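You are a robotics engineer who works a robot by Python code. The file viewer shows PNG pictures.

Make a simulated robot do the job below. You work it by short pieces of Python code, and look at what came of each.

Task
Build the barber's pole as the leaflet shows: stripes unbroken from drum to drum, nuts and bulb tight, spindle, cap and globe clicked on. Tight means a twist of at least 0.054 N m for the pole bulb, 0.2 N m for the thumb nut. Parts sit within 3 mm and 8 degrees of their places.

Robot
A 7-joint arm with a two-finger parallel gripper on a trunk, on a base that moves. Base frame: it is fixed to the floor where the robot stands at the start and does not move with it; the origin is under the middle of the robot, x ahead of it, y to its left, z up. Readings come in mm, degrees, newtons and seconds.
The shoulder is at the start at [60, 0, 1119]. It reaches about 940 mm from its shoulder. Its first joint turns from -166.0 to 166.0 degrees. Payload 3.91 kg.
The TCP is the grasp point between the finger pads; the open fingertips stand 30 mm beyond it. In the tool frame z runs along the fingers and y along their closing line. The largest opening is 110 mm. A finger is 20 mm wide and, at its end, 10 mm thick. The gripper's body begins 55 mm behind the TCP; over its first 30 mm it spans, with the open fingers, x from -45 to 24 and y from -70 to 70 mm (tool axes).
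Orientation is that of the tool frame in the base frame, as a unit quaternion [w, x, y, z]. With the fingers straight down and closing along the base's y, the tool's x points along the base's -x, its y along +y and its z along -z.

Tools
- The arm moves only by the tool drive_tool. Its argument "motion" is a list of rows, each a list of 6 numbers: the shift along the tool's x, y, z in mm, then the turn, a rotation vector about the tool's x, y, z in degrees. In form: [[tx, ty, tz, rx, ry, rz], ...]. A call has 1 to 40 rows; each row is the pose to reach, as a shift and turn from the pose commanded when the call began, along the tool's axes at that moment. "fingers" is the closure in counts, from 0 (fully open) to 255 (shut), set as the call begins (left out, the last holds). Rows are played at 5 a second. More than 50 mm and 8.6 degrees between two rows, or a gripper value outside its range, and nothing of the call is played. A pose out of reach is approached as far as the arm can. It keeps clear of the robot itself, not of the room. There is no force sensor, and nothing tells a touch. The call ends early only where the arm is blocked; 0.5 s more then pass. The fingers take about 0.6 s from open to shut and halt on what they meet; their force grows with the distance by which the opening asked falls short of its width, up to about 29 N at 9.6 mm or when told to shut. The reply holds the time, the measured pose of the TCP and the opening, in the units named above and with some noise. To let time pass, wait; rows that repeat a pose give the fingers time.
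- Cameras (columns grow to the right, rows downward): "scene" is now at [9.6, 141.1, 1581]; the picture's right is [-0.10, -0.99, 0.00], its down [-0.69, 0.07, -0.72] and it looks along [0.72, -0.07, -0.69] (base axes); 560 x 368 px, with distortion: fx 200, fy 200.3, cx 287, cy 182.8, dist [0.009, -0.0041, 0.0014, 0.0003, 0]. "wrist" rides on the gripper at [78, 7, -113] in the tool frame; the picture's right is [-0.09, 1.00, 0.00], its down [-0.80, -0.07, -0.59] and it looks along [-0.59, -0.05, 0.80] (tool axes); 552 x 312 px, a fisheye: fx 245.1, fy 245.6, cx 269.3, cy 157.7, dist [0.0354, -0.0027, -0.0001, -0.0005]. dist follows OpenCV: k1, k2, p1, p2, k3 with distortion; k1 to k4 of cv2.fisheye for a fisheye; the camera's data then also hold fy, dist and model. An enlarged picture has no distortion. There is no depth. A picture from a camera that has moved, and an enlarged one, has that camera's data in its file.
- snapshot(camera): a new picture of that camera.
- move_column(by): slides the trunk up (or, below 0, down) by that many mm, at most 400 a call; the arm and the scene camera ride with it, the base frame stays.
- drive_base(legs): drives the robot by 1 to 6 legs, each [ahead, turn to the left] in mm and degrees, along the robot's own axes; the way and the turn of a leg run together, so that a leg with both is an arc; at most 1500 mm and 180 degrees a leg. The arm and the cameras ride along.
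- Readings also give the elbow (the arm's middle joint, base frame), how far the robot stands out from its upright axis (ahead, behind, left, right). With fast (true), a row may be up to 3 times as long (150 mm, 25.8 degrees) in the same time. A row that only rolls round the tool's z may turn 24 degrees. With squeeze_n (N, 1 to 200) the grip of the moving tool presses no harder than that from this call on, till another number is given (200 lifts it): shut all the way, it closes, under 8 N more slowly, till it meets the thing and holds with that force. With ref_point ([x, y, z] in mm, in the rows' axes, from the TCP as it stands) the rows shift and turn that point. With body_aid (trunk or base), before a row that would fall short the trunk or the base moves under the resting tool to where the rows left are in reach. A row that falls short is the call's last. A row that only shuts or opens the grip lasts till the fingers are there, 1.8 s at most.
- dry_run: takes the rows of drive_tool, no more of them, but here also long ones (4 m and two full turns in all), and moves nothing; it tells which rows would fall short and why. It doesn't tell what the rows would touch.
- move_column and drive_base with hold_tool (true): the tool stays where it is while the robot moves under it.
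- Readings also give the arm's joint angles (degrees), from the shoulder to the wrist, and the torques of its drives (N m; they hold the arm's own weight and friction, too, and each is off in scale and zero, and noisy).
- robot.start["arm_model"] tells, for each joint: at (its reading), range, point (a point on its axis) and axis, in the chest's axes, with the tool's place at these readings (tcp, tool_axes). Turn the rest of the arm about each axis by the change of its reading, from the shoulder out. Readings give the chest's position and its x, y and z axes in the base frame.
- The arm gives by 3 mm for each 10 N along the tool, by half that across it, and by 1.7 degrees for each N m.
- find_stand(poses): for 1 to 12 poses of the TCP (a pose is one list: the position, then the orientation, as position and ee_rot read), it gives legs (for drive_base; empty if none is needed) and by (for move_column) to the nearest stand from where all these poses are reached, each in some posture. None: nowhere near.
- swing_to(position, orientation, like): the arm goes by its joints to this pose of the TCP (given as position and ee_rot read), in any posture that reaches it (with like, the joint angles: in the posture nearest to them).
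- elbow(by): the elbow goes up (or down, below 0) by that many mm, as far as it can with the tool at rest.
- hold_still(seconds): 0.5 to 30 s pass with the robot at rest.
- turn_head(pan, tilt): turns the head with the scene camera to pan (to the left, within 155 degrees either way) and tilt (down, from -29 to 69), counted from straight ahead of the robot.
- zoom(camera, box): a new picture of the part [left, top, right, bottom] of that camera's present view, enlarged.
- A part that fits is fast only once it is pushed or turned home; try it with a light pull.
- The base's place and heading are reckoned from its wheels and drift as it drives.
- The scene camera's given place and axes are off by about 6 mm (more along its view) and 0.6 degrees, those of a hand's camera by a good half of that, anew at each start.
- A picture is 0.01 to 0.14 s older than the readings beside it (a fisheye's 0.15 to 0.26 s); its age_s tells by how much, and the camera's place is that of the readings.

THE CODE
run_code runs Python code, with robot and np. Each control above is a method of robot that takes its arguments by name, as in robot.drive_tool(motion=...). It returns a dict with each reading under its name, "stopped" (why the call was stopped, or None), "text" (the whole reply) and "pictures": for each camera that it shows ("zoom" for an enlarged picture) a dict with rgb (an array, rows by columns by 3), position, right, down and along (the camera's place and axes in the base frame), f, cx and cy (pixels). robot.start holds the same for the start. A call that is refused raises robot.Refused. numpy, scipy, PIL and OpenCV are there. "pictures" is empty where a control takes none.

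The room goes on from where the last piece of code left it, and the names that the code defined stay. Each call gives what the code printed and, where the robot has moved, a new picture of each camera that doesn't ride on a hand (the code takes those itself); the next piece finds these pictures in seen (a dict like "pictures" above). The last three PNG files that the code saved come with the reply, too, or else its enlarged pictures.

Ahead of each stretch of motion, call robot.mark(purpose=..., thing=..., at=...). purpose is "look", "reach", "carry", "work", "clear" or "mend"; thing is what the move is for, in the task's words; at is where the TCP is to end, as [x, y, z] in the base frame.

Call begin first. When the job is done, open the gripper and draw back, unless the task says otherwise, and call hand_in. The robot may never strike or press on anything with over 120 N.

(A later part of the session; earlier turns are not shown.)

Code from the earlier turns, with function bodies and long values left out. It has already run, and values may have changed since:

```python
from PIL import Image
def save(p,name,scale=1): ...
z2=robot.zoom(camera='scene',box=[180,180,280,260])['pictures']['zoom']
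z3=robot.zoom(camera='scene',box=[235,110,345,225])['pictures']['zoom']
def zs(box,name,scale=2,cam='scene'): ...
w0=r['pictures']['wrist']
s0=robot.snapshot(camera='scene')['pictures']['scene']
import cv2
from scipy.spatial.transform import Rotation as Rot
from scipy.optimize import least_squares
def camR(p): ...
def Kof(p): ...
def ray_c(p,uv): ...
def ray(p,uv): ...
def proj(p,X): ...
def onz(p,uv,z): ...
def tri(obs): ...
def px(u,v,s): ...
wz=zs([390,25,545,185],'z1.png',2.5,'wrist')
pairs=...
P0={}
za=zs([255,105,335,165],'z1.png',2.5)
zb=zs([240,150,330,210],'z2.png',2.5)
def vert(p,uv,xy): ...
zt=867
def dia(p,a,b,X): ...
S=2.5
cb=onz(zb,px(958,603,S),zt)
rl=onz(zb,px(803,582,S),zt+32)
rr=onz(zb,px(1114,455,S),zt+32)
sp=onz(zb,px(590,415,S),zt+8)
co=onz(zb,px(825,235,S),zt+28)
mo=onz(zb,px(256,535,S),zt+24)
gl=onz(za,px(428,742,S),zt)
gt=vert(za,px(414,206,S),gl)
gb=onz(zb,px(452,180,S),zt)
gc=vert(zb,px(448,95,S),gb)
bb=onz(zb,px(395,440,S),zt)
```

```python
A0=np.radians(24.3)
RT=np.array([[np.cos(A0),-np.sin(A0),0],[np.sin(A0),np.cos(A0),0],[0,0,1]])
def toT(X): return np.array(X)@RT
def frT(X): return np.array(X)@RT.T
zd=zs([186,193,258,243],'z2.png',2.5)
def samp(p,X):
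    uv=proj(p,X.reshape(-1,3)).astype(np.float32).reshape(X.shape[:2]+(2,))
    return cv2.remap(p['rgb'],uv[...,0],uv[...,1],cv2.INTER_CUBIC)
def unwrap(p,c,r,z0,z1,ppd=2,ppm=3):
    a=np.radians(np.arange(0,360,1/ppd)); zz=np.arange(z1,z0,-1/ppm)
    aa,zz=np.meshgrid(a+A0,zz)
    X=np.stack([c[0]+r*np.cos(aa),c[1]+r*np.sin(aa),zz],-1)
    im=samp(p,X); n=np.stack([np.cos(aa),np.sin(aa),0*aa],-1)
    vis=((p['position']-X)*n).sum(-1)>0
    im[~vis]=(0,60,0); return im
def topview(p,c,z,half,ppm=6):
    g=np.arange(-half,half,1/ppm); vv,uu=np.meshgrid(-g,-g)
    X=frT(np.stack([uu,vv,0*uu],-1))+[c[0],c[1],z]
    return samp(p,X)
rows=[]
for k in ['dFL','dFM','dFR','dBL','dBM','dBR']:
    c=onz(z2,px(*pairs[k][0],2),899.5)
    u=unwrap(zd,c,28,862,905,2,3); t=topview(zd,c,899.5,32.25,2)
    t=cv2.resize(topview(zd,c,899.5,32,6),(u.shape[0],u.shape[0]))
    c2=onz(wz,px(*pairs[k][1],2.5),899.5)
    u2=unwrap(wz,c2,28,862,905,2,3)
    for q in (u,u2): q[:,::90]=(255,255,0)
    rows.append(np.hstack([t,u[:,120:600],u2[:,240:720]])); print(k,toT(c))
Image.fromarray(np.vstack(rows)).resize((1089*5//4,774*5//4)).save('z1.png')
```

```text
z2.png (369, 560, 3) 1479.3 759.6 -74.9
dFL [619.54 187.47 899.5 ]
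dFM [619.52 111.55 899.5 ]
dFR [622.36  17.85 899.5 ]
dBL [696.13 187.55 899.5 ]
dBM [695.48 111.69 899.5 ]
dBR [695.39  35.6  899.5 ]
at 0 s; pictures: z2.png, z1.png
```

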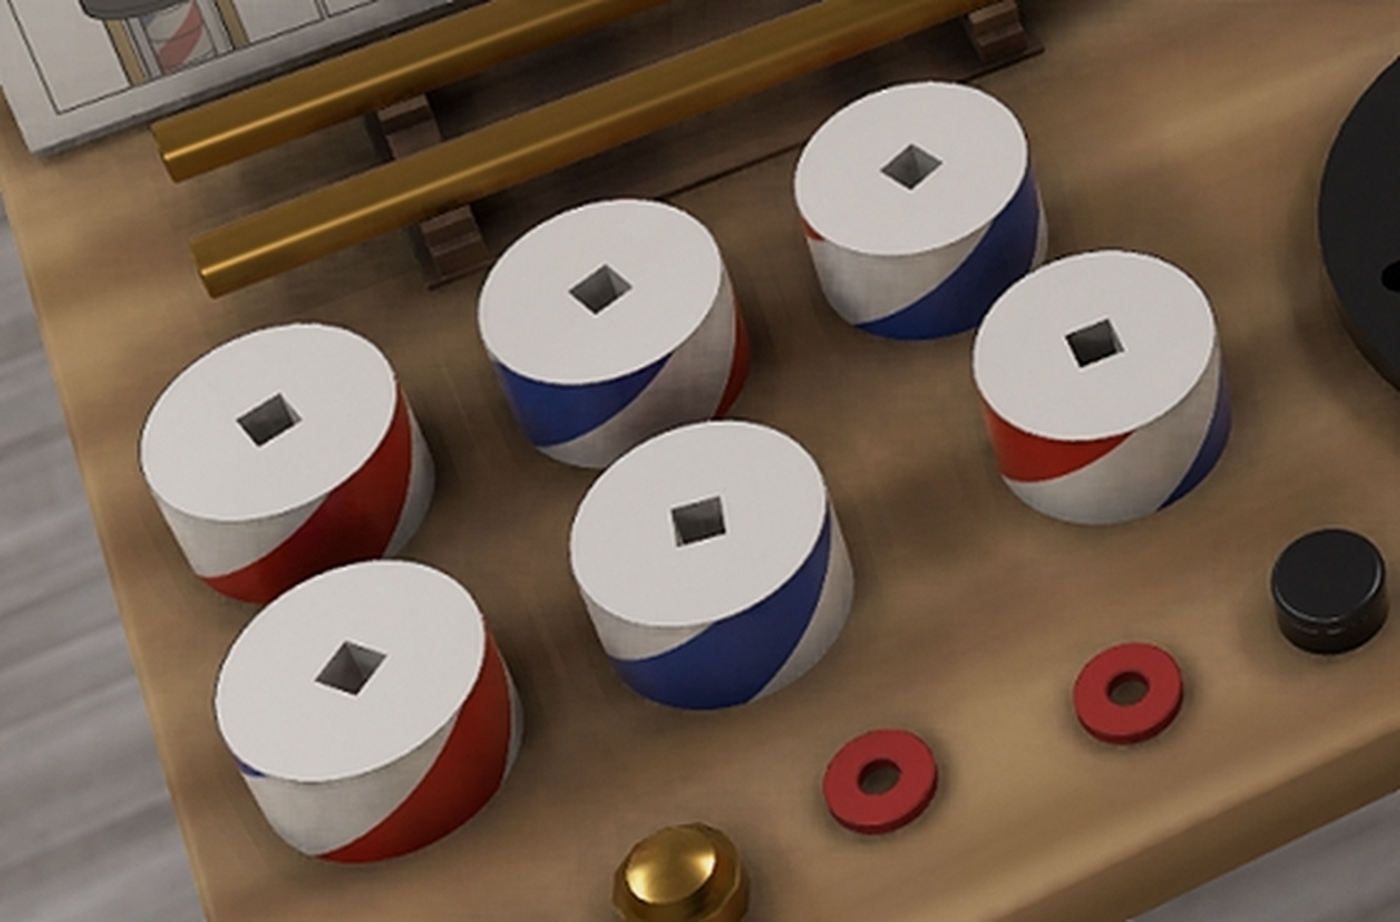

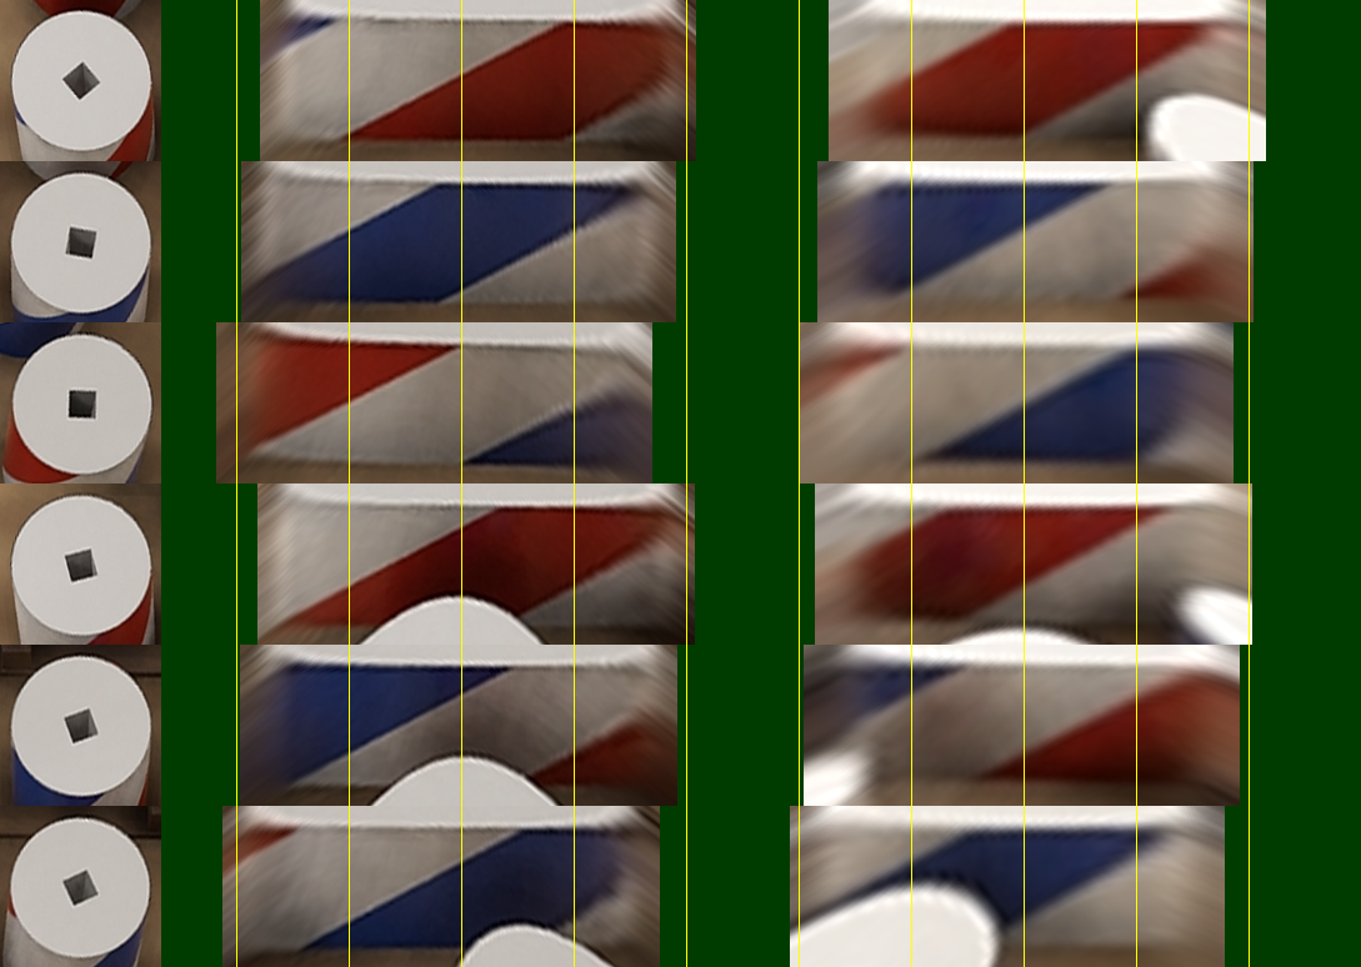

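```python
def q2R(q): return Rot.from_quat([q[1],q[2],q[3],q[0]]).as_matrix()
def R2q(R):
    q=Rot.from_matrix(R).as_quat(); return [float(q[3]),float(q[0]),float(q[1]),float(q[2])]
def Rz(d): return Rot.from_euler('z',d,degrees=True).as_matrix()
def ori(az,tilt,flip=False):
    a,t=np.radians(az),np.radians(tilt)
    z=np.array([np.sin(t)*np.cos(a),np.sin(t)*np.sin(a),-np.cos(t)]); y=np.array([-np.sin(a),np.cos(a),0])
    if flip: y=-y
    return np.stack([np.cross(y,z),y,z],1)
AM=robot.start['arm_model']
def fk(q):
    R=np.eye(3);p=np.zeros(3);pts=[];axs=[]
    for i in range(7):
        a=np.array(AM['axis'][i]);a=a/np.linalg.norm(a);c=np.array(AM['point'][i])
        pts.append(R@c+p);axs.append(R@a)
        Ri=Rot.from_rotvec(a*np.radians(q[i]-AM['at'][i])).as_matrix()
        p=p+R@(c-Ri@c);R=R@Ri
    return R@np.array(AM['tcp'])+p,R@np.array(AM['tool_axes']).T,np.array(pts),np.array(axs)
rng_=np.array(AM['range'])
def ik(p,R,q0,w=0.02):
    def f(q):
        P,Q,_,_=fk(q); return np.r_[(P-p),200*Rot.from_matrix(Q@R.T).as_rotvec(),w*(q-q0)]
    s=least_squares(f,np.clip(q0,rng_[:,0]+1,rng_[:,1]-1),bounds=(rng_[:,0],rng_[:,1]))
    return s.x,np.linalg.norm(s.fun[:6])
keys={'motor':((751,-98,880),ori(-20,42),22),'poleLow':((638,-293,915),ori(0,45),22),'poleHi':((638,-293,1170),ori(0,45),22),
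'spindle':((766,-227,1055),ori(0,0),18),'collar':((786,-332,884),ori(75,62,True),22),'collarHi':((638,-293,1200),ori(60,62,True),22),'collarLo':((638,-293,920),ori(60,62,True),22),
'FM':((620,112,884),ori(-16,45),22),'FR':((622,18,884),ori(-8,45),22),'FL':((620,188,884),ori(35,45),22),'nut':((556,205,878),ori(0,0),22),'cap':((556,-15,875),ori(0,0),22),
'glass':((965,-330,1060),ori(-15,45),10),'glassHi':((638,-293,1370),ori(0,45),10),'globe':((916,-249,906),ori(-10,20),15),'top':((638,-293,1230),ori(0,0),15)}
def rel(p,R,c,hd,trunk=1120):
    Q=Rz(hd).T; return Q@(np.array(p,float)-[c[0],c[1],trunk]),Q@R
cur_p=np.array(robot.start['position']);cur_R=q2R(robot.start['ee_rot'])
def row(p,R,p0,R0): return list(map(float,np.r_[R0.T@(p-p0),np.degrees(Rot.from_matrix(R0.T@R).as_rotvec())]))
for c in [(165,-110)]:
    for k,(g,R,off) in keys.items():
        p=np.array(g)-R[:,2]*off
        pr,Rr=rel(p,R,c,0)
        q,e=ik(pr,Rr,np.array([-np.degrees(np.arctan2(pr[1],pr[0])),0,0,100,0,50,0.]))
        d=robot.dry_run(motion=[row(pr+[0,0,1120],Rr,cur_p,cur_R)])
        print(k,q.round(0),round(e,1),'|',d['text'][:260].replace('\n',' '))
```

```text
motor [-23.  42. -16. 127.  28. -26.   5.] 0.0 | every row is in reach
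poleLow [ 48.  33.  13. 141. -35. -36.  -4.] 0.0 | every row is in reach
poleHi [ 20.  -5. -15. 130.  57.  28. -81.] 0.1 | every row is in reach
spindle [ 14.  32.   2.  89.  -1.  60. -11.] 0.0 | every row is in reach
collar [45. 73. 13. 60. 43. 82. 47.] 0.0 | every row is in reach
collarHi [ 45.  19.  -4. 104.  58.  90.  52.] 0.0 | every row is in reach
collarLo [ 54.  49.   6. 110.  59.  67.  23.] 0.0 | every row is in reach
FM [-66.  42. -20. 132.  70. -30.  -3.] 0.0 | every row is in reach
FR [-43.  39. -11. 145.  34. -43.  11.] 0.0 | would fall short: row 1 (row 1: joint 4 at its end (1 is at the shoulder); short by 121.0 mm and 14.0 degrees; another posture of the arm reaches the last pose; with body_aid the robot looks for a place from which the rows are in reach)
FL [-38.  39.  -0. 136.   3. -41.  -0.] 0.0 | every row is in reach
nut [-51.  38. -10. 115.  13.  28.  33.] 0.0 | every row is in reach
cap [-19.  30.  -3. 136.   6.  14.  10.] 0.0 | every row is in reach
glass [18. 46.  2. 75.  0. 15. -2.] 0.0 | every row is in reach
glassHi [ 16. -11. -16. 103.  25.  51. -42.] 0.0 | every row is in reach
globe [12. 55.  1. 74.  0. 31. -2.] 0.0 | every row is in reach
top [ 25.  10.   1.  93.  -0.  78. -24.] 0.0 | every row is in reach
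at 0 s; pictures: scene
```

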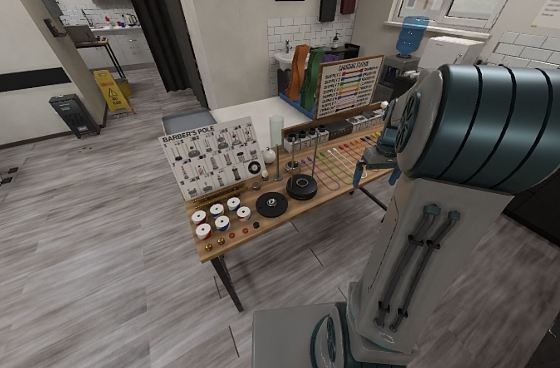

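```python
keys['BM']=((695,112,884),ori(13,45),22); keys['collar']=((786,-332,884),ori(68,62,True),22)
keys['mid']=((600,-60,1170),ori(0,45),22)
for dist_,trunk in [(150,1120),(150,1050)]:
    c=(dist_*np.cos(A0),-dist_*np.sin(A0)); print('---',c,trunk)
    for k,(g,R,off) in keys.items():
        p=np.array(g)-R[:,2]*off
        pr,Rr=rel(p,R,c,-24.3,trunk)
        q,e=ik(pr,Rr,np.array([-np.degrees(np.arctan2(pr[1],pr[0])),0,0,100,0,50,0.]))
        d=robot.dry_run(motion=[row(pr+[0,0,1120],Rr,cur_p,cur_R)])
        print(k,q.round(0),round(e,1),'|',d['text'][:200].replace('\n',' '))
print(d)
```

```text
--- (np.float64(136.7104914953168), np.float64(-61.72715379076632)) 1120
motor [-43.  44. -15. 121.  25. -23.   4.] 0.0 | every row is in reach
poleLow [ 28.  36.  18. 134. -36. -30.  -3.] 0.0 | every row is in reach
poleHi [  8.   1.  -4. 124.  59.  29. -82.] 0.1 | every row is in reach
spindle [ -9.  37.   3.  79.  -2.  64. -12.] 0.0 | every row is in reach
collar [22. 76. 15. 53. 44. 80. 53.] 0.0 | every row is in reach
collarHi [24. 25.  1. 96. 57. 90. 56.] 0.0 | every row is in reach
collarLo [ 30.  53.   9. 101.  57.  68.  30.] 0.0 | every row is in reach
FM [-87.  43. -23. 131.  61. -27.   1.] 0.0 | would fall short: row 1 (row 1: joint 4 at its end (1 is at the shoulder); short by 261.0 mm and 20.0 degrees; another posture of the arm reaches the last pose; with body_aid the robot looks for a pla
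FR [-58.  39.  -9. 142.  29. -42.   8.] 0.0 | would fall short: row 1 (row 1: joint 4 at its end (1 is at the shoulder); short by 211.0 mm and 19.0 degrees; another posture of the arm reaches the last pose; with body_aid the robot looks for a pla
FL [-53.  40.   3. 134.  -2. -39.  -2.] 0.0 | would fall short: row 1 (row 1: joint 4 at its end (1 is at the shoulder); short by 280.0 mm and 31.0 degrees; another posture of the arm reaches the last pose; with body_aid the robot looks for a pla
nut [-69.  39.  -8. 113.  11.  29.  30.] 0.0 | every row is in reach
cap [-37.  31.  -2. 131.   3.  17.   8.] 0.0 | every row is in reach
glass [-5. 53.  3. 62.  0. 21. -4.] 0.0 | every row is in reach
glassHi [  1.  -4.  -9.  97.  30.  52. -46.] 0.0 | every row is in reach
globe [-11.  61.   1.  61.  -0.  38.  -3.] 0.0 | every row is in reach
top [  3.  16.   3.  84.  -1.  80. -24.] 0.0 | every row is in reach
BM [-54.  41.  -5. 128.  12. -34.   1.] 0.0 | every row is in reach
mid [-18. -15.  11. 139.  -3.  11.   8.] 0.0 | every row is in reach
--- (np.float64(136.7104914953168), np.float64(-61.72715379076632)) 1050
motor [-50.  35. -24. 122.  26. -14.   3.] 0.0 | every row is in reach
poleLow [ -20.   28.  -36.  134.  117.   42. -140.] 0.1 | every row is in reach
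poleHi [  2.  -3. -10. 116.  43.  36. -64.] 0.0 | every row is in reach
spindle [ -9.  34.   3.  72.  -2.  73. -13.] 0.0 | every row is in reach
collar [22. 69. 14. 57. 45. 82. 56.] 0.0 | every row is in reach
collarHi [24. 21.  0. 89. 58. 95. 64.] 0.0 | every row is in reach
collarLo [ 28.  44.   6. 103.  57.  73.  35.] 0.0 | every row is in reach
FM [-114.   46.  -57.  132.   39.   -4.   27.] 0.0 | every row is in reach
FR [-61.  25. -13. 144.  36. -32.  -4.] 0.0 | would fall short: row 1 (row 1: joint 4 at its end (1 is at the shoulder); short by 154.0 mm and 15.0 degrees; another posture of the arm reaches the last pose; with body_aid the robot looks for a pla
FL [-53.  28.   3. 135.  -3. -28.  -1.] 0.0 | every row is in reach
nut [-69.  30.  -8. 112.   6.  38.  33.] 0.0 | every row is in reach
cap [-37.  21.  -1. 131.   1.  29.  10.] 0.0 | every row is in reach
glass [-5. 49.  3. 57.  1. 29. -4.] 0.0 | every row is in reach
glassHi [  3.  -3.  -7.  84.  27.  62. -39.] 0.0 | every row is in reach
globe [-11.  56.   1.  60.  -0.  44.  -3.] 0.0 | every row is in reach
top [  3.  16.   3.  72.  -1.  91. -24.] 0.0 | every row is in reach
BM [-56.  31.  -8. 129.  14. -24.  -1.] 0.0 | every row is in reach
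mid [-22. -20.   6. 130.  -3.  24.   7.] 0.0 | every row is in reach
{'stopped': None, 'text': 'every row is in reach', 'every row is in reach': '', 'pictures': {}}
at 0 s; pictures: scene
```

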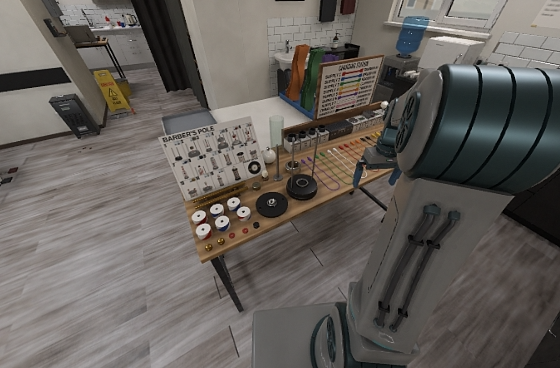

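```python
robot.mark(purpose='reach',thing='motor',at=[577,-177,1157])
r=robot.drive_base(legs=[[135,0]])
print(r['text'])
w1=robot.snapshot(camera='wrist')['pictures']['wrist']
s1=robot.snapshot(camera='scene')['pictures']['scene']
for p in (w1,s1): print({k:(list(v) if isinstance(v,np.ndarray) else v) for k,v in p.items() if k!='rgb'})
save(w1,'w.png',2); save(s1,'s.png',2.5)
```

```text
t: 1.6
position: [579.2, -178.2, 1157.7]
ee_rot: [0.0, 0.001, 1.0, 0.0]
grip_width: 110.0
joint angles: [9.1, 8.8, -17.6, 109.0, 3.0, 62.6, -27.9]
joint torques: [-0.73, -12.11, 0.54, -8.26, 0.03, -0.02, 0.01]
elbow: [284.3, -29.6, 1490.6]
trunk travel left (down, up): [-564.0, 46.0]
robot x, y, heading: [137.0, -3.2, -0.1]
stands out: [497.0, 250.0, 258.0, 258.0]
chest position: [137.6, 0.4, 1119.2]
chest axes: [[1.0, -0.0023, -0.0005], [0.0023, 1.0, 0.0], [0.0005, 0.0, 1.0]]
head pan, tilt: [-5.9, 43.8]
{'position': [np.float64(498.9), np.float64(-171.0), np.float64(1270.0)], 'right': [np.float64(0.0901), np.float64(0.9959), np.float64(0.0008)], 'down': [np.float64(0.8002), np.float64(-0.0728), np.float64(0.5951)], 'along': [np.float64(0.5928), np.float64(-0.053), np.float64(-0.8036)], 'f': 245.1, 'cx': 269.3, 'cy': 157.7, 'fy': 245.6, 'dist': [np.float64(0.0354), np.float64(-0.0027), np.float64(-0.0001), np.float64(-0.0005)], 'model': 'fisheye', 'age_s': 0.178}
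{'position': [np.float64(146.2), np.float64(141.0), np.float64(1581.0)], 'right': [np.float64(-0.1057), np.float64(-0.9944), np.float64(0.0001)], 'down': [np.float64(-0.6885), np.float64(0.0731), np.float64(-0.7216)], 'along': [np.float64(0.7175), np.float64(-0.0763), np.float64(-0.6923)], 'f': 200.0, 'cx': 287.0, 'cy': 182.8, 'fy': 200.3, 'dist': [np.float64(0.009), np.float64(-0.0041), np.float64(0.0014), np.float64(0.0003), np.float64(0.0)], 'model': 'radial', 'age_s': 0.022}
at 2 s; pictures: scene, w.png, s.png
```

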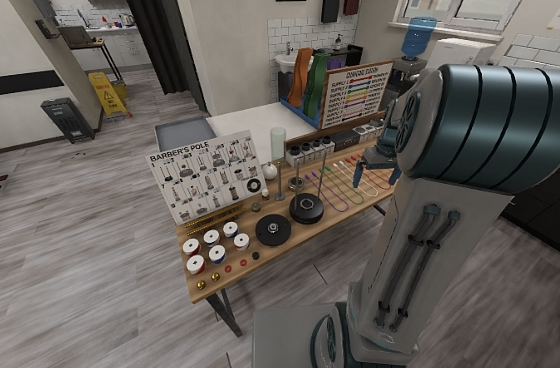

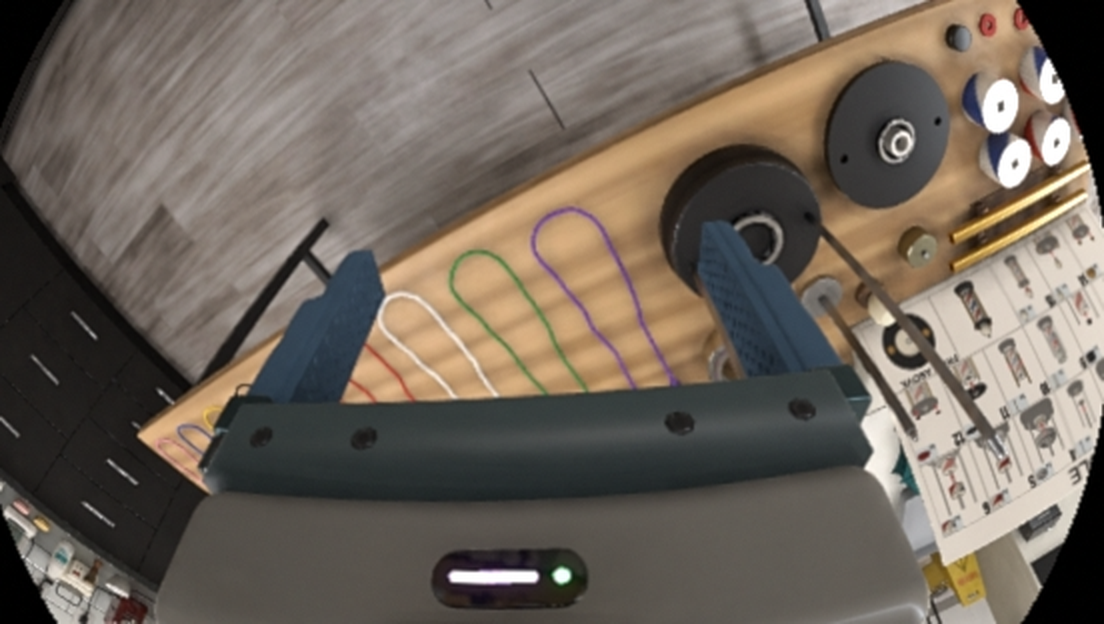

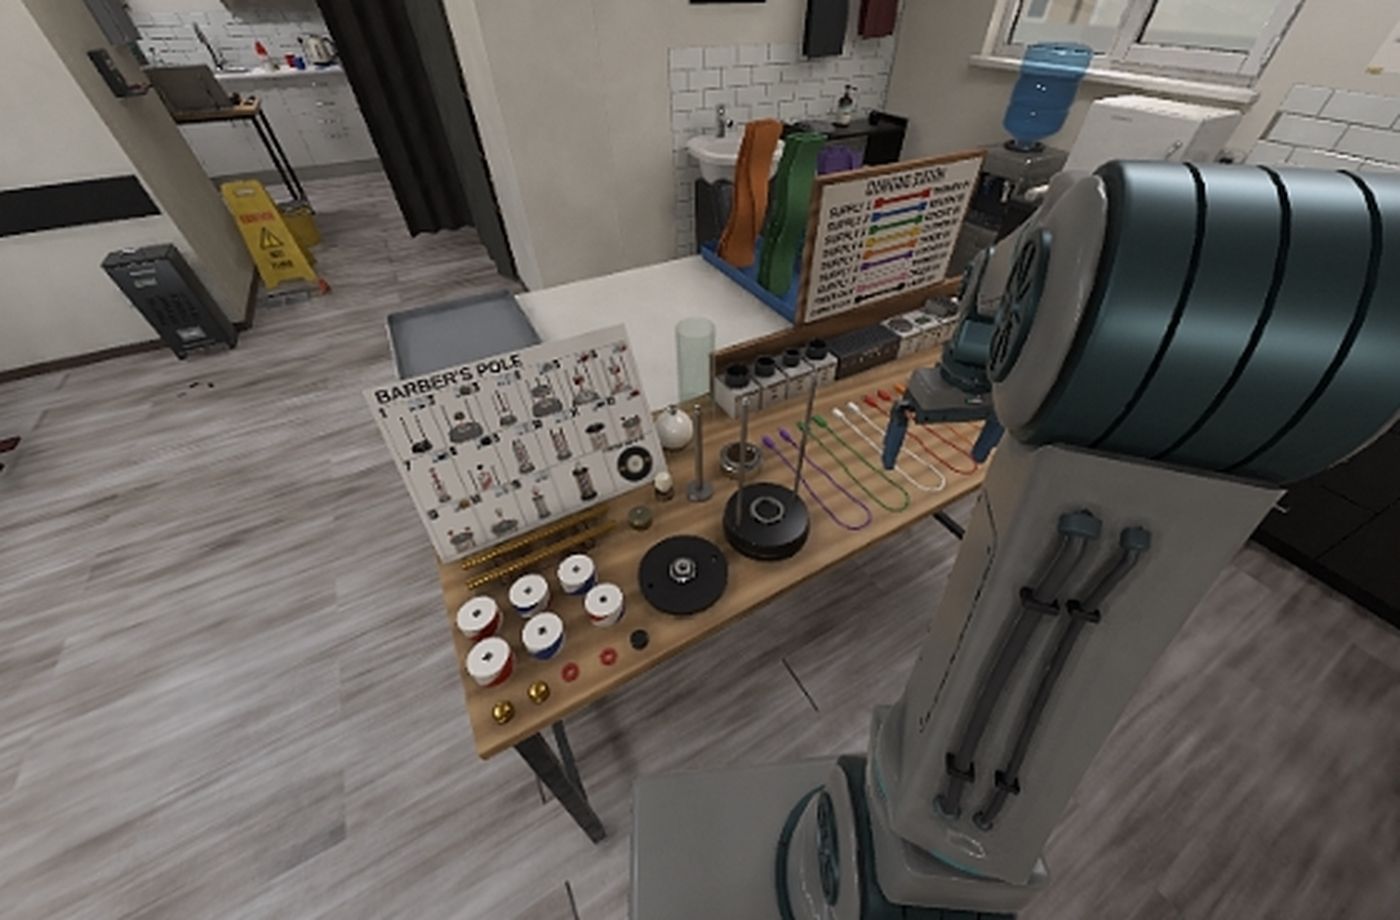

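```python
for i in range(3):
    r=robot.snapshot(camera='wrist'); p=r['pictures']['wrist']; print(p['position'].tolist(),p['right'].tolist(),p['along'].tolist(),p['age_s'],r.keys())
    p=robot.snapshot(camera='scene')['pictures']['scene']; print(p['position'].tolist(),p['right'].tolist())
S1={}
S1['pole']=zs([245,165,338,226],'z1.png',2.5)
S1['back']=zs([245,120,338,181],'z2.png',2.5)
S1['plate']=zs([215,195,308,256],'z3.png',2.5)
```

```text
[498.9, -171.0, 1270.0] [0.0901, 0.9959, 0.0008] [0.5928, -0.053, -0.8036] 0.178 dict_keys(['stopped', 'text', 'taken', 'pictures'])
[146.2, 141.0, 1581.0] [-0.1057, -0.9944, 0.0001]
[498.9, -171.0, 1270.0] [0.0901, 0.9959, 0.0008] [0.5928, -0.053, -0.8036] 0.178 dict_keys(['stopped', 'text', 'taken', 'pictures'])
[146.2, 141.0, 1581.0] [-0.1057, -0.9944, 0.0001]
[498.9, -171.0, 1270.0] [0.0901, 0.9959, 0.0008] [0.5928, -0.053, -0.8036] 0.178 dict_keys(['stopped', 'text', 'taken', 'pictures'])
[146.2, 141.0, 1581.0] [-0.1057, -0.9944, 0.0001]
z1.png (369, 560, 3) 1204.2 252.9 108.3
z2.png (369, 560, 3) 1204.2 252.9 378.9
z3.png (369, 560, 3) 1205.4 433.5 -71.6
at 2 s; pictures: z1.png, z2.png, z3.png
```

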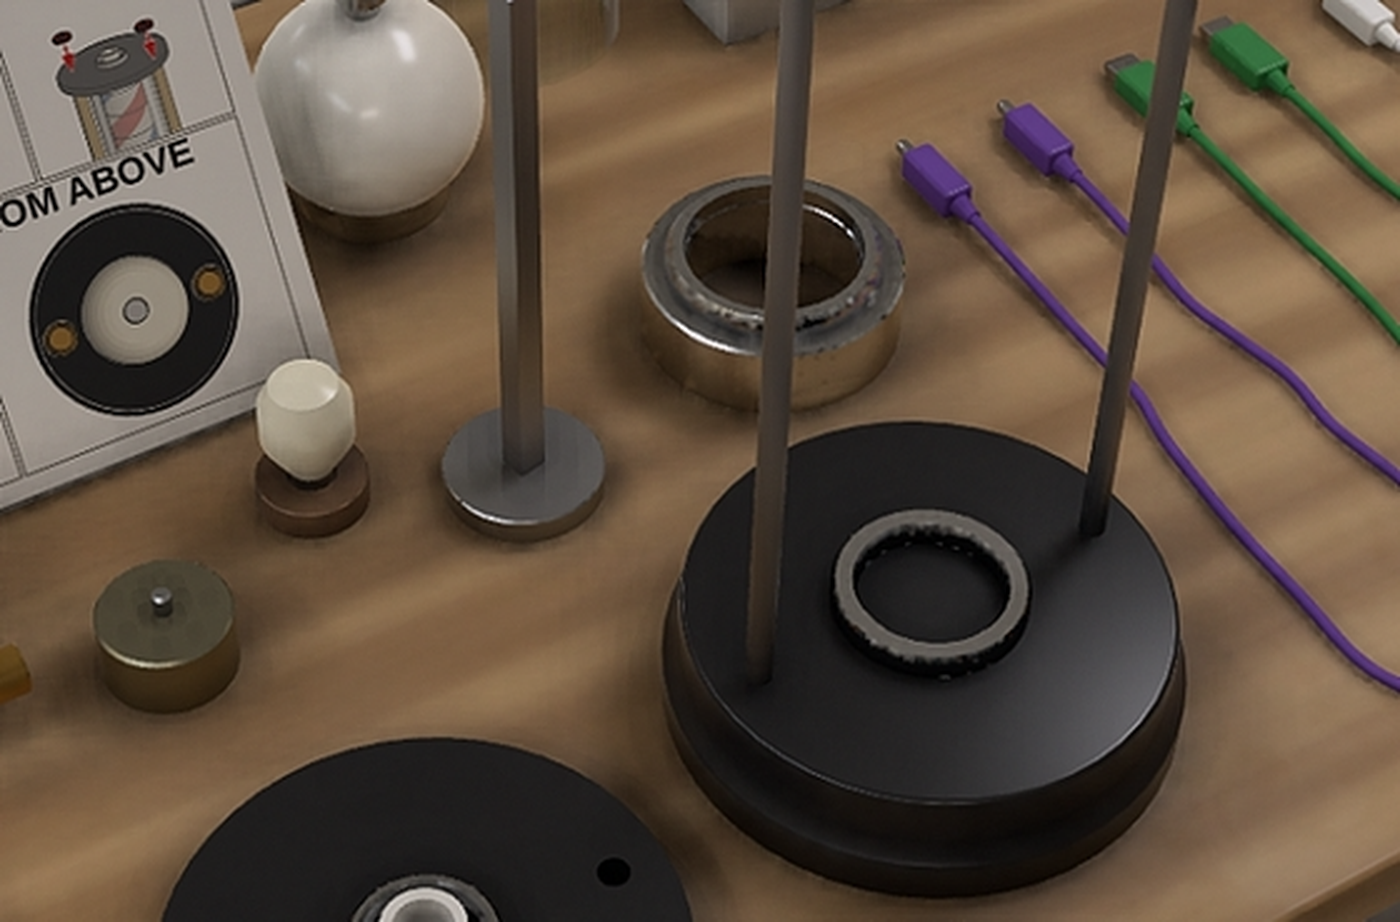

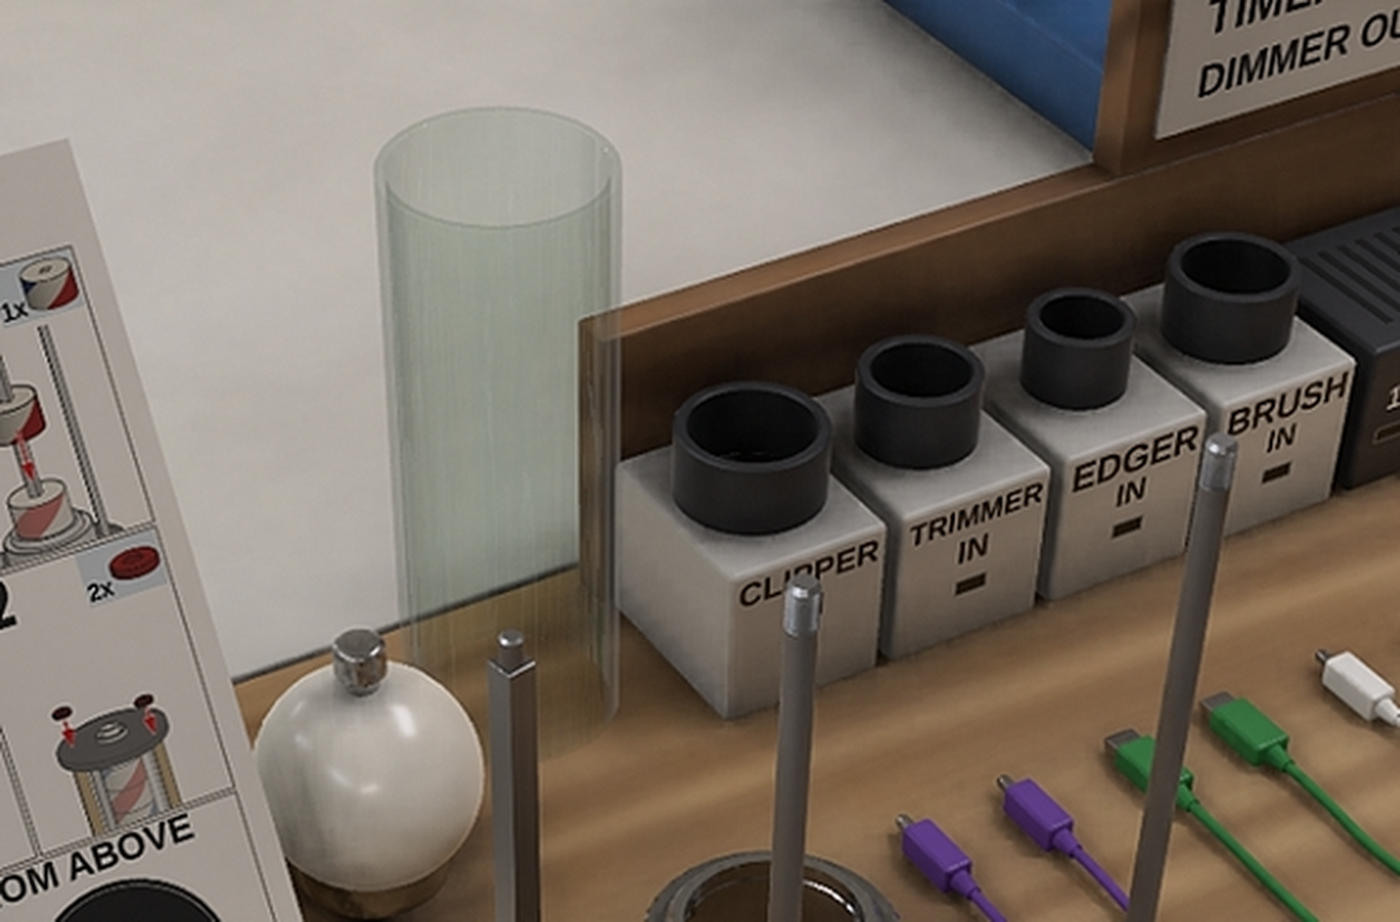

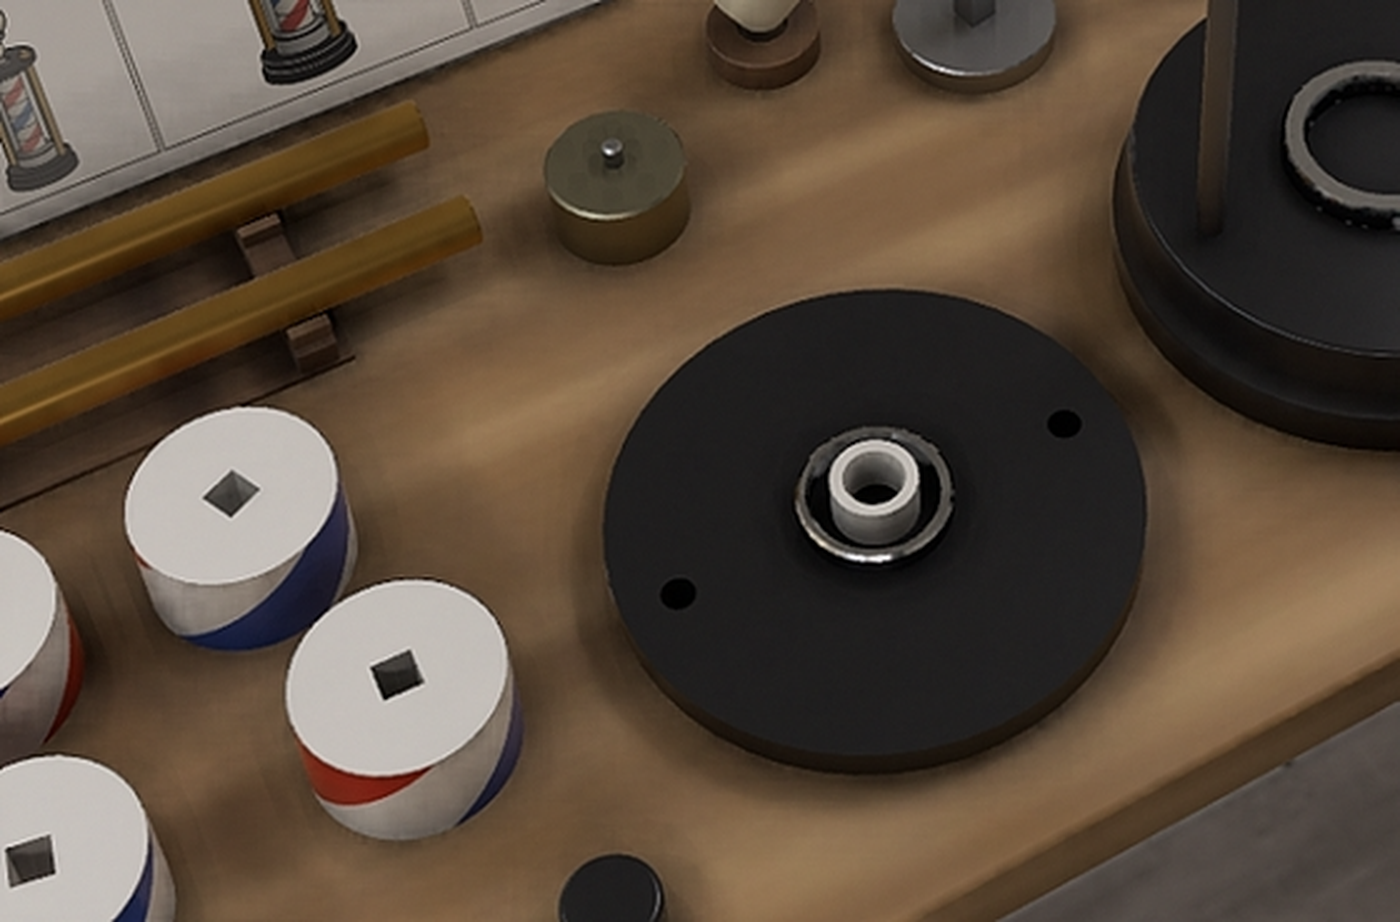

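```python
S1['drums']=zs([176,215,269,276],'a.png',2.5)
S1['small']=zs([180,240,273,301],'b.png',2.5)
S1['sleeves']=zs([172,190,265,251],'c.png',2.5)
S1['leaf1']=zs([145,135,238,196],'d.png',2.5)
S1['leaf2']=zs([185,125,278,186],'e.png',2.5)
W1={}
W1['fL']=zs([110,115,210,215],'z1.png',2,'wrist')
W1['fR']=zs([325,70,445,200],'z2.png',2,'wrist')
W1['parts']=zs([410,20,520,140],'z3.png',2,'wrist')
```

```text
a.png (369, 560, 3) 1207.5 668.5 -192.1
b.png (369, 560, 3) 1207.5 644.0 -341.8
c.png (369, 560, 3) 1206.4 692.4 -41.8
d.png (369, 560, 3) 1208.6 856.0 288.9
e.png (369, 560, 3) 1206.4 614.4 348.9
z1.png (552, 552, 3) 1072.5 815.8 237.5
z2.png (552, 552, 3) 833.5 -193.0 375.2
z3.png (552, 552, 3) 267.4 -21.6 573.3
at 2 s; pictures: z1.png, z2.png, z3.png
```

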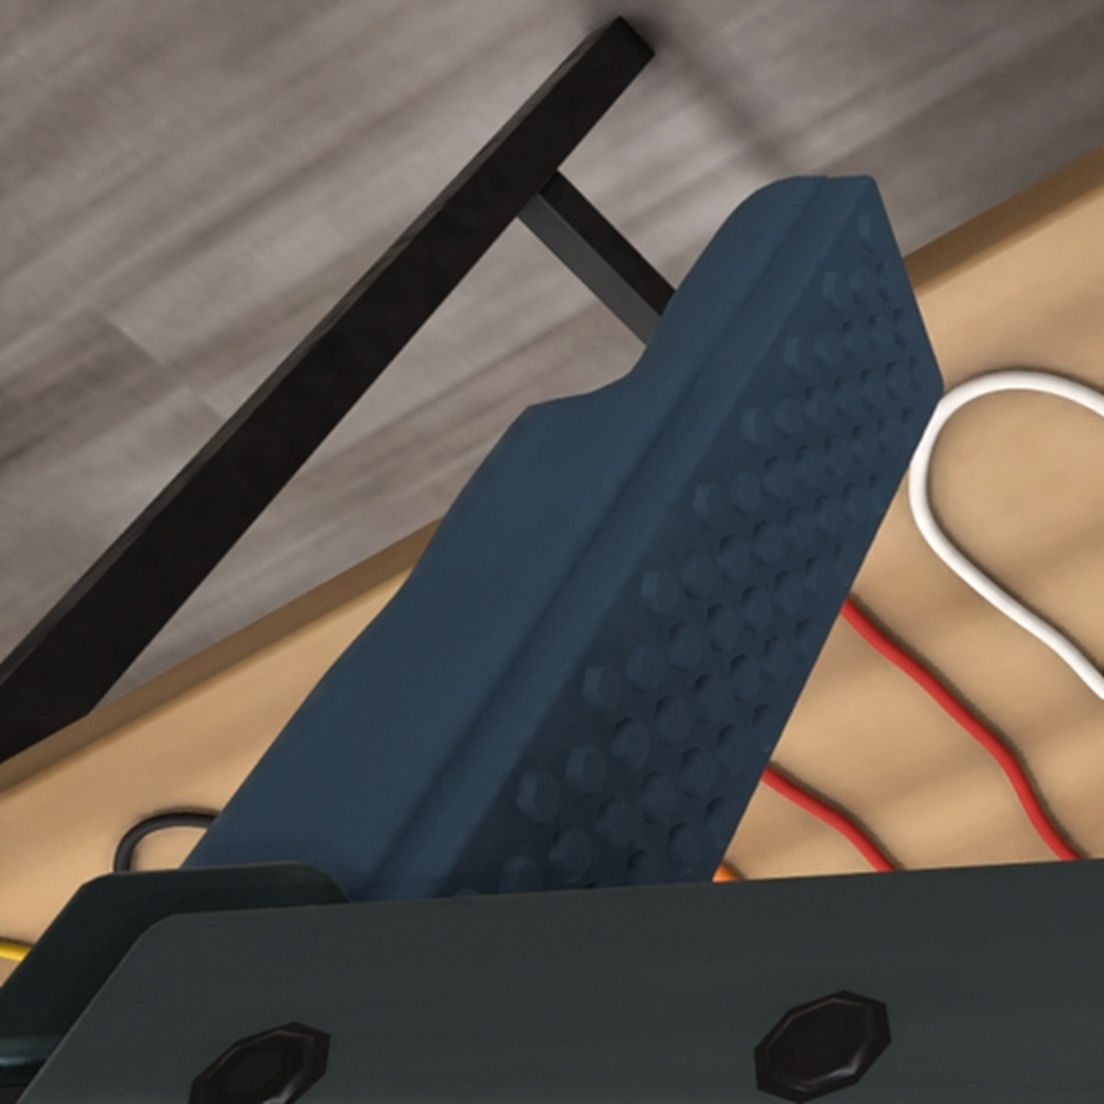

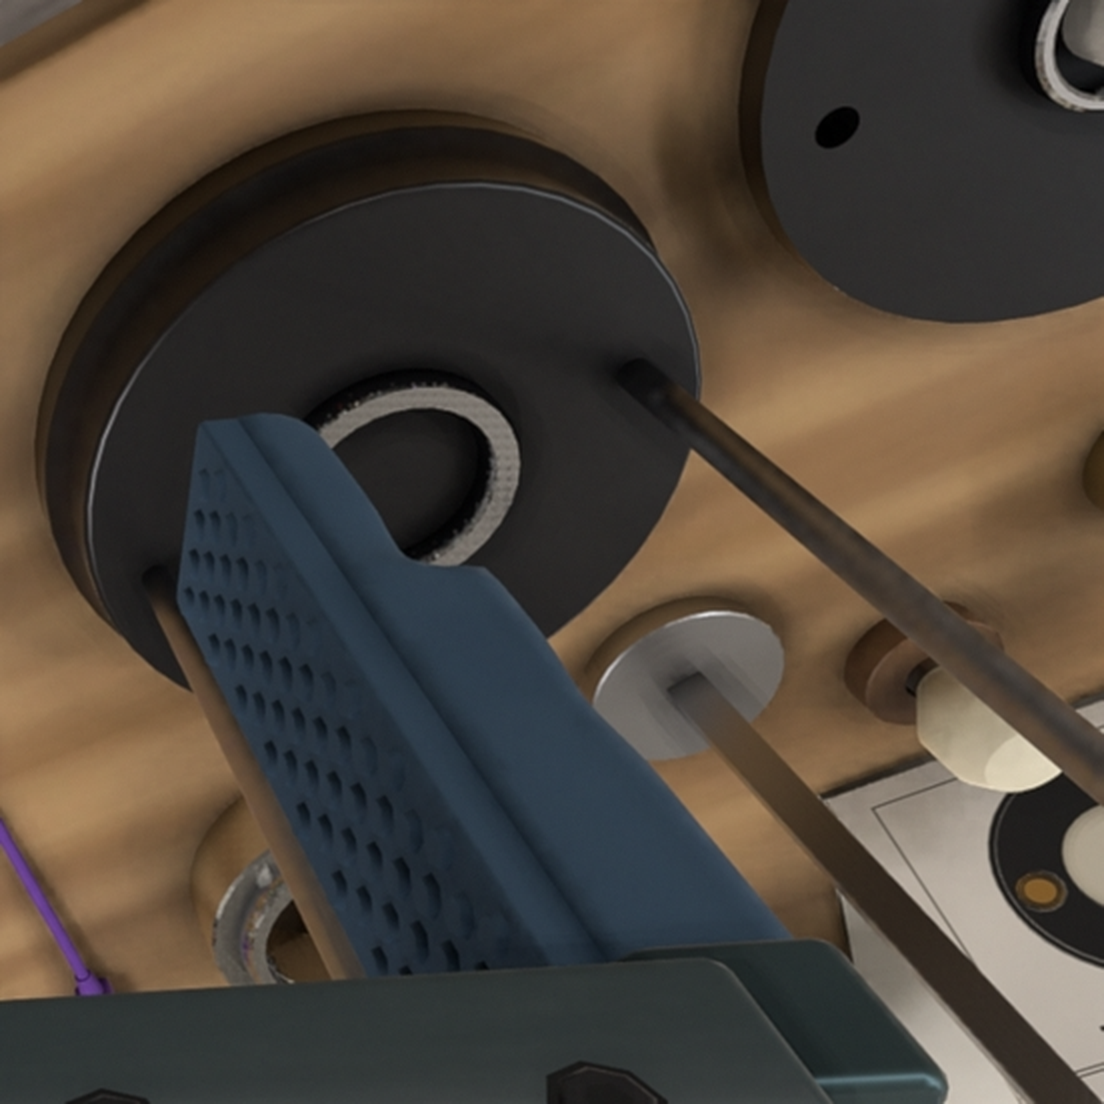

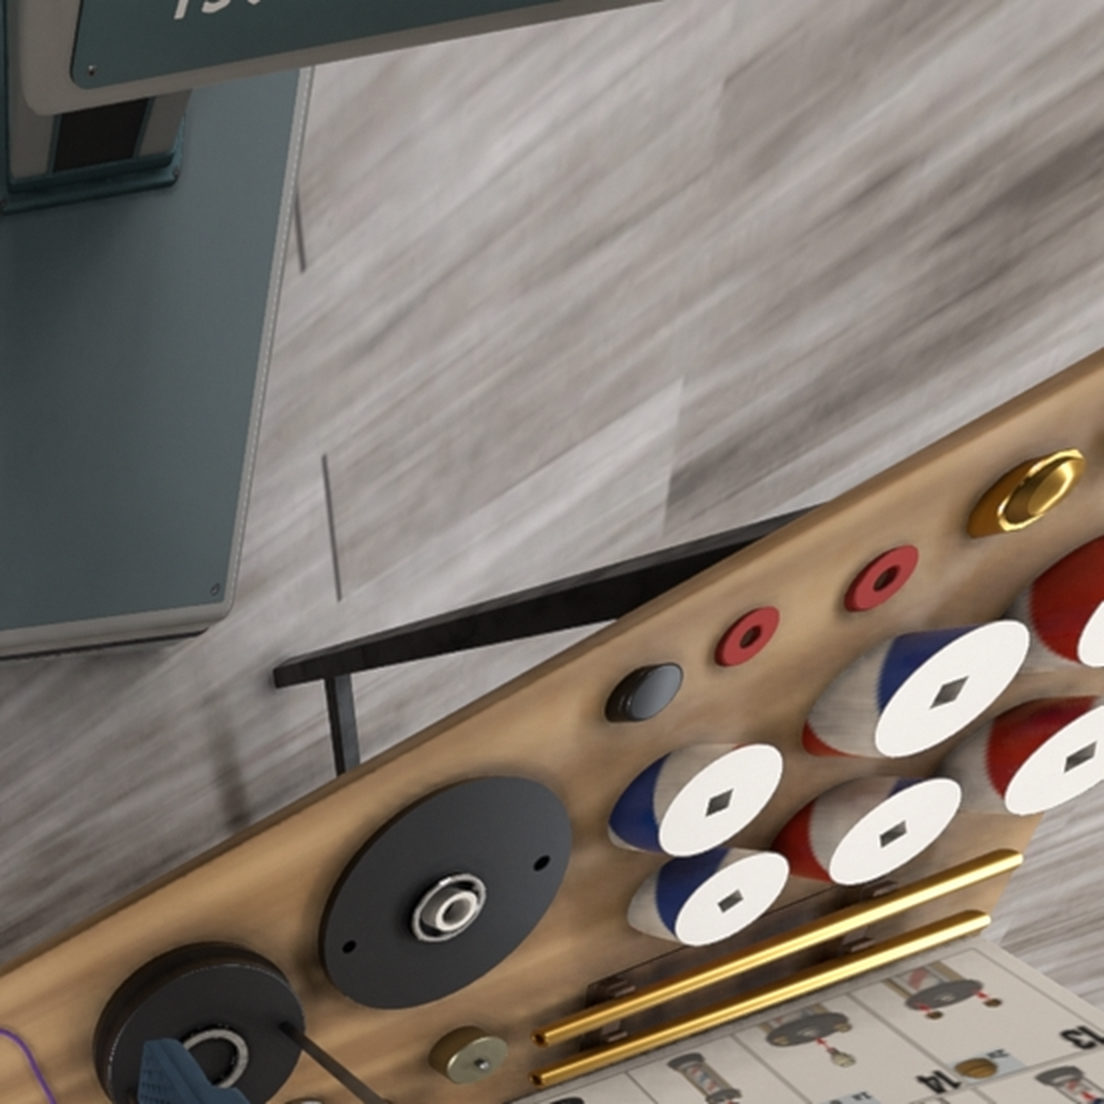

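```python
R_t0=np.diag([-1.,1,-1])
M_R=R_t0.T@camR(w0); M_t=np.array([78.,7,-113])
def tool_of(p):
    q=p.get('raw',p); R=camR(q)@M_R.T; return q['position']-R@M_t,R
print(tool_of(w0)[0],tool_of(w1)[0],np.degrees(Rot.from_matrix(tool_of(w1)[1]@R_t0.T).as_rotvec()))
def intool(p,dt=np.zeros(3),dr=np.zeros(3)):
    R=Rot.from_rotvec(dr).as_matrix()@M_R
    q=dict(p); q['position']=M_t+dt; q['right'],q['down'],q['along']=R.T; return q
def onplane(p,uv,n,c):
    d=ray(p,uv); n=np.array(n,float); t=(c-n@p['position'])/(d@n); return p['position']+d*np.expand_dims(t,-1)
fL=intool(W1['fL']); fR=intool(W1['fR'])
for uv in [(876,178),(828,177),(785,179),(755,192),(630,376),(527,407),(400,590),(188,863),(435,897)]: print('L',uv,onplane(fL,px(*uv,2),[1,0,0],10))
for uv in [(200,422),(240,416),(280,414),(315,430),(408,557),(485,568),(595,715),(785,938),(548,965)]: print('R',uv,onplane(fR,px(*uv,2),[1,0,0],10))
print(onplane(fL,px(943,392,2),[1,0,0],-10),onplane(fR,px(176,598,2),[1,0,0],-10))
def f(x):
    a=intool(W1['fL'],x[:3]);b=intool(W1['fR'],x[:3])
    return np.r_[proj(a,[10,-55,30])-px(876,176,2),proj(a,[-10,-55,30])-px(944,392,2),proj(b,[10,55,30])-px(199,421,2),proj(b,[-10,55,30])-px(175,598,2)]
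s=least_squares(f,np.zeros(3)); print(s.x,s.fun)
```

```text
[ 442.6 -177.6 1157. ] [ 576.95 -178.12 1157.04] [ 0.05 -0.04 -0.16]
L (876, 178) [ 10.   -52.38  20.76]
L (828, 177) [ 10.   -56.06  21.5 ]
L (785, 179) [ 10.   -59.25  21.71]
L (755, 192) [ 10.   -60.88  20.08]
L (630, 376) [ 10.   -60.96  -3.11]
L (527, 407) [ 10.   -66.36  -5.79]
L (400, 590) [ 10.   -65.99 -23.26]
L (188, 863) [ 10.   -66.72 -43.19]
L (435, 897) [ 10.   -53.31 -46.37]
R (200, 422) [10.   52.57 21.7 ]
R (240, 416) [10.   56.18 22.24]
R (280, 414) [10.   59.57 22.01]
R (315, 430) [10.   61.41 18.49]
R (408, 557) [10.   61.1  -3.22]
R (485, 568) [10.   65.81 -5.56]
R (595, 715) [ 10.    65.11 -24.35]
R (785, 938) [ 10.    65.48 -45.58]
R (548, 965) [ 10.    52.39 -46.52]
[-10.   -53.95  23.49] [-10.    53.52  24.76]
[2.89 0.51 2.19] [-1.42 -3.12  1.98  0.38 -0.18 -0.4  -0.37  4.13]
at 2 s; pictures: none, as the robot has not moved
```

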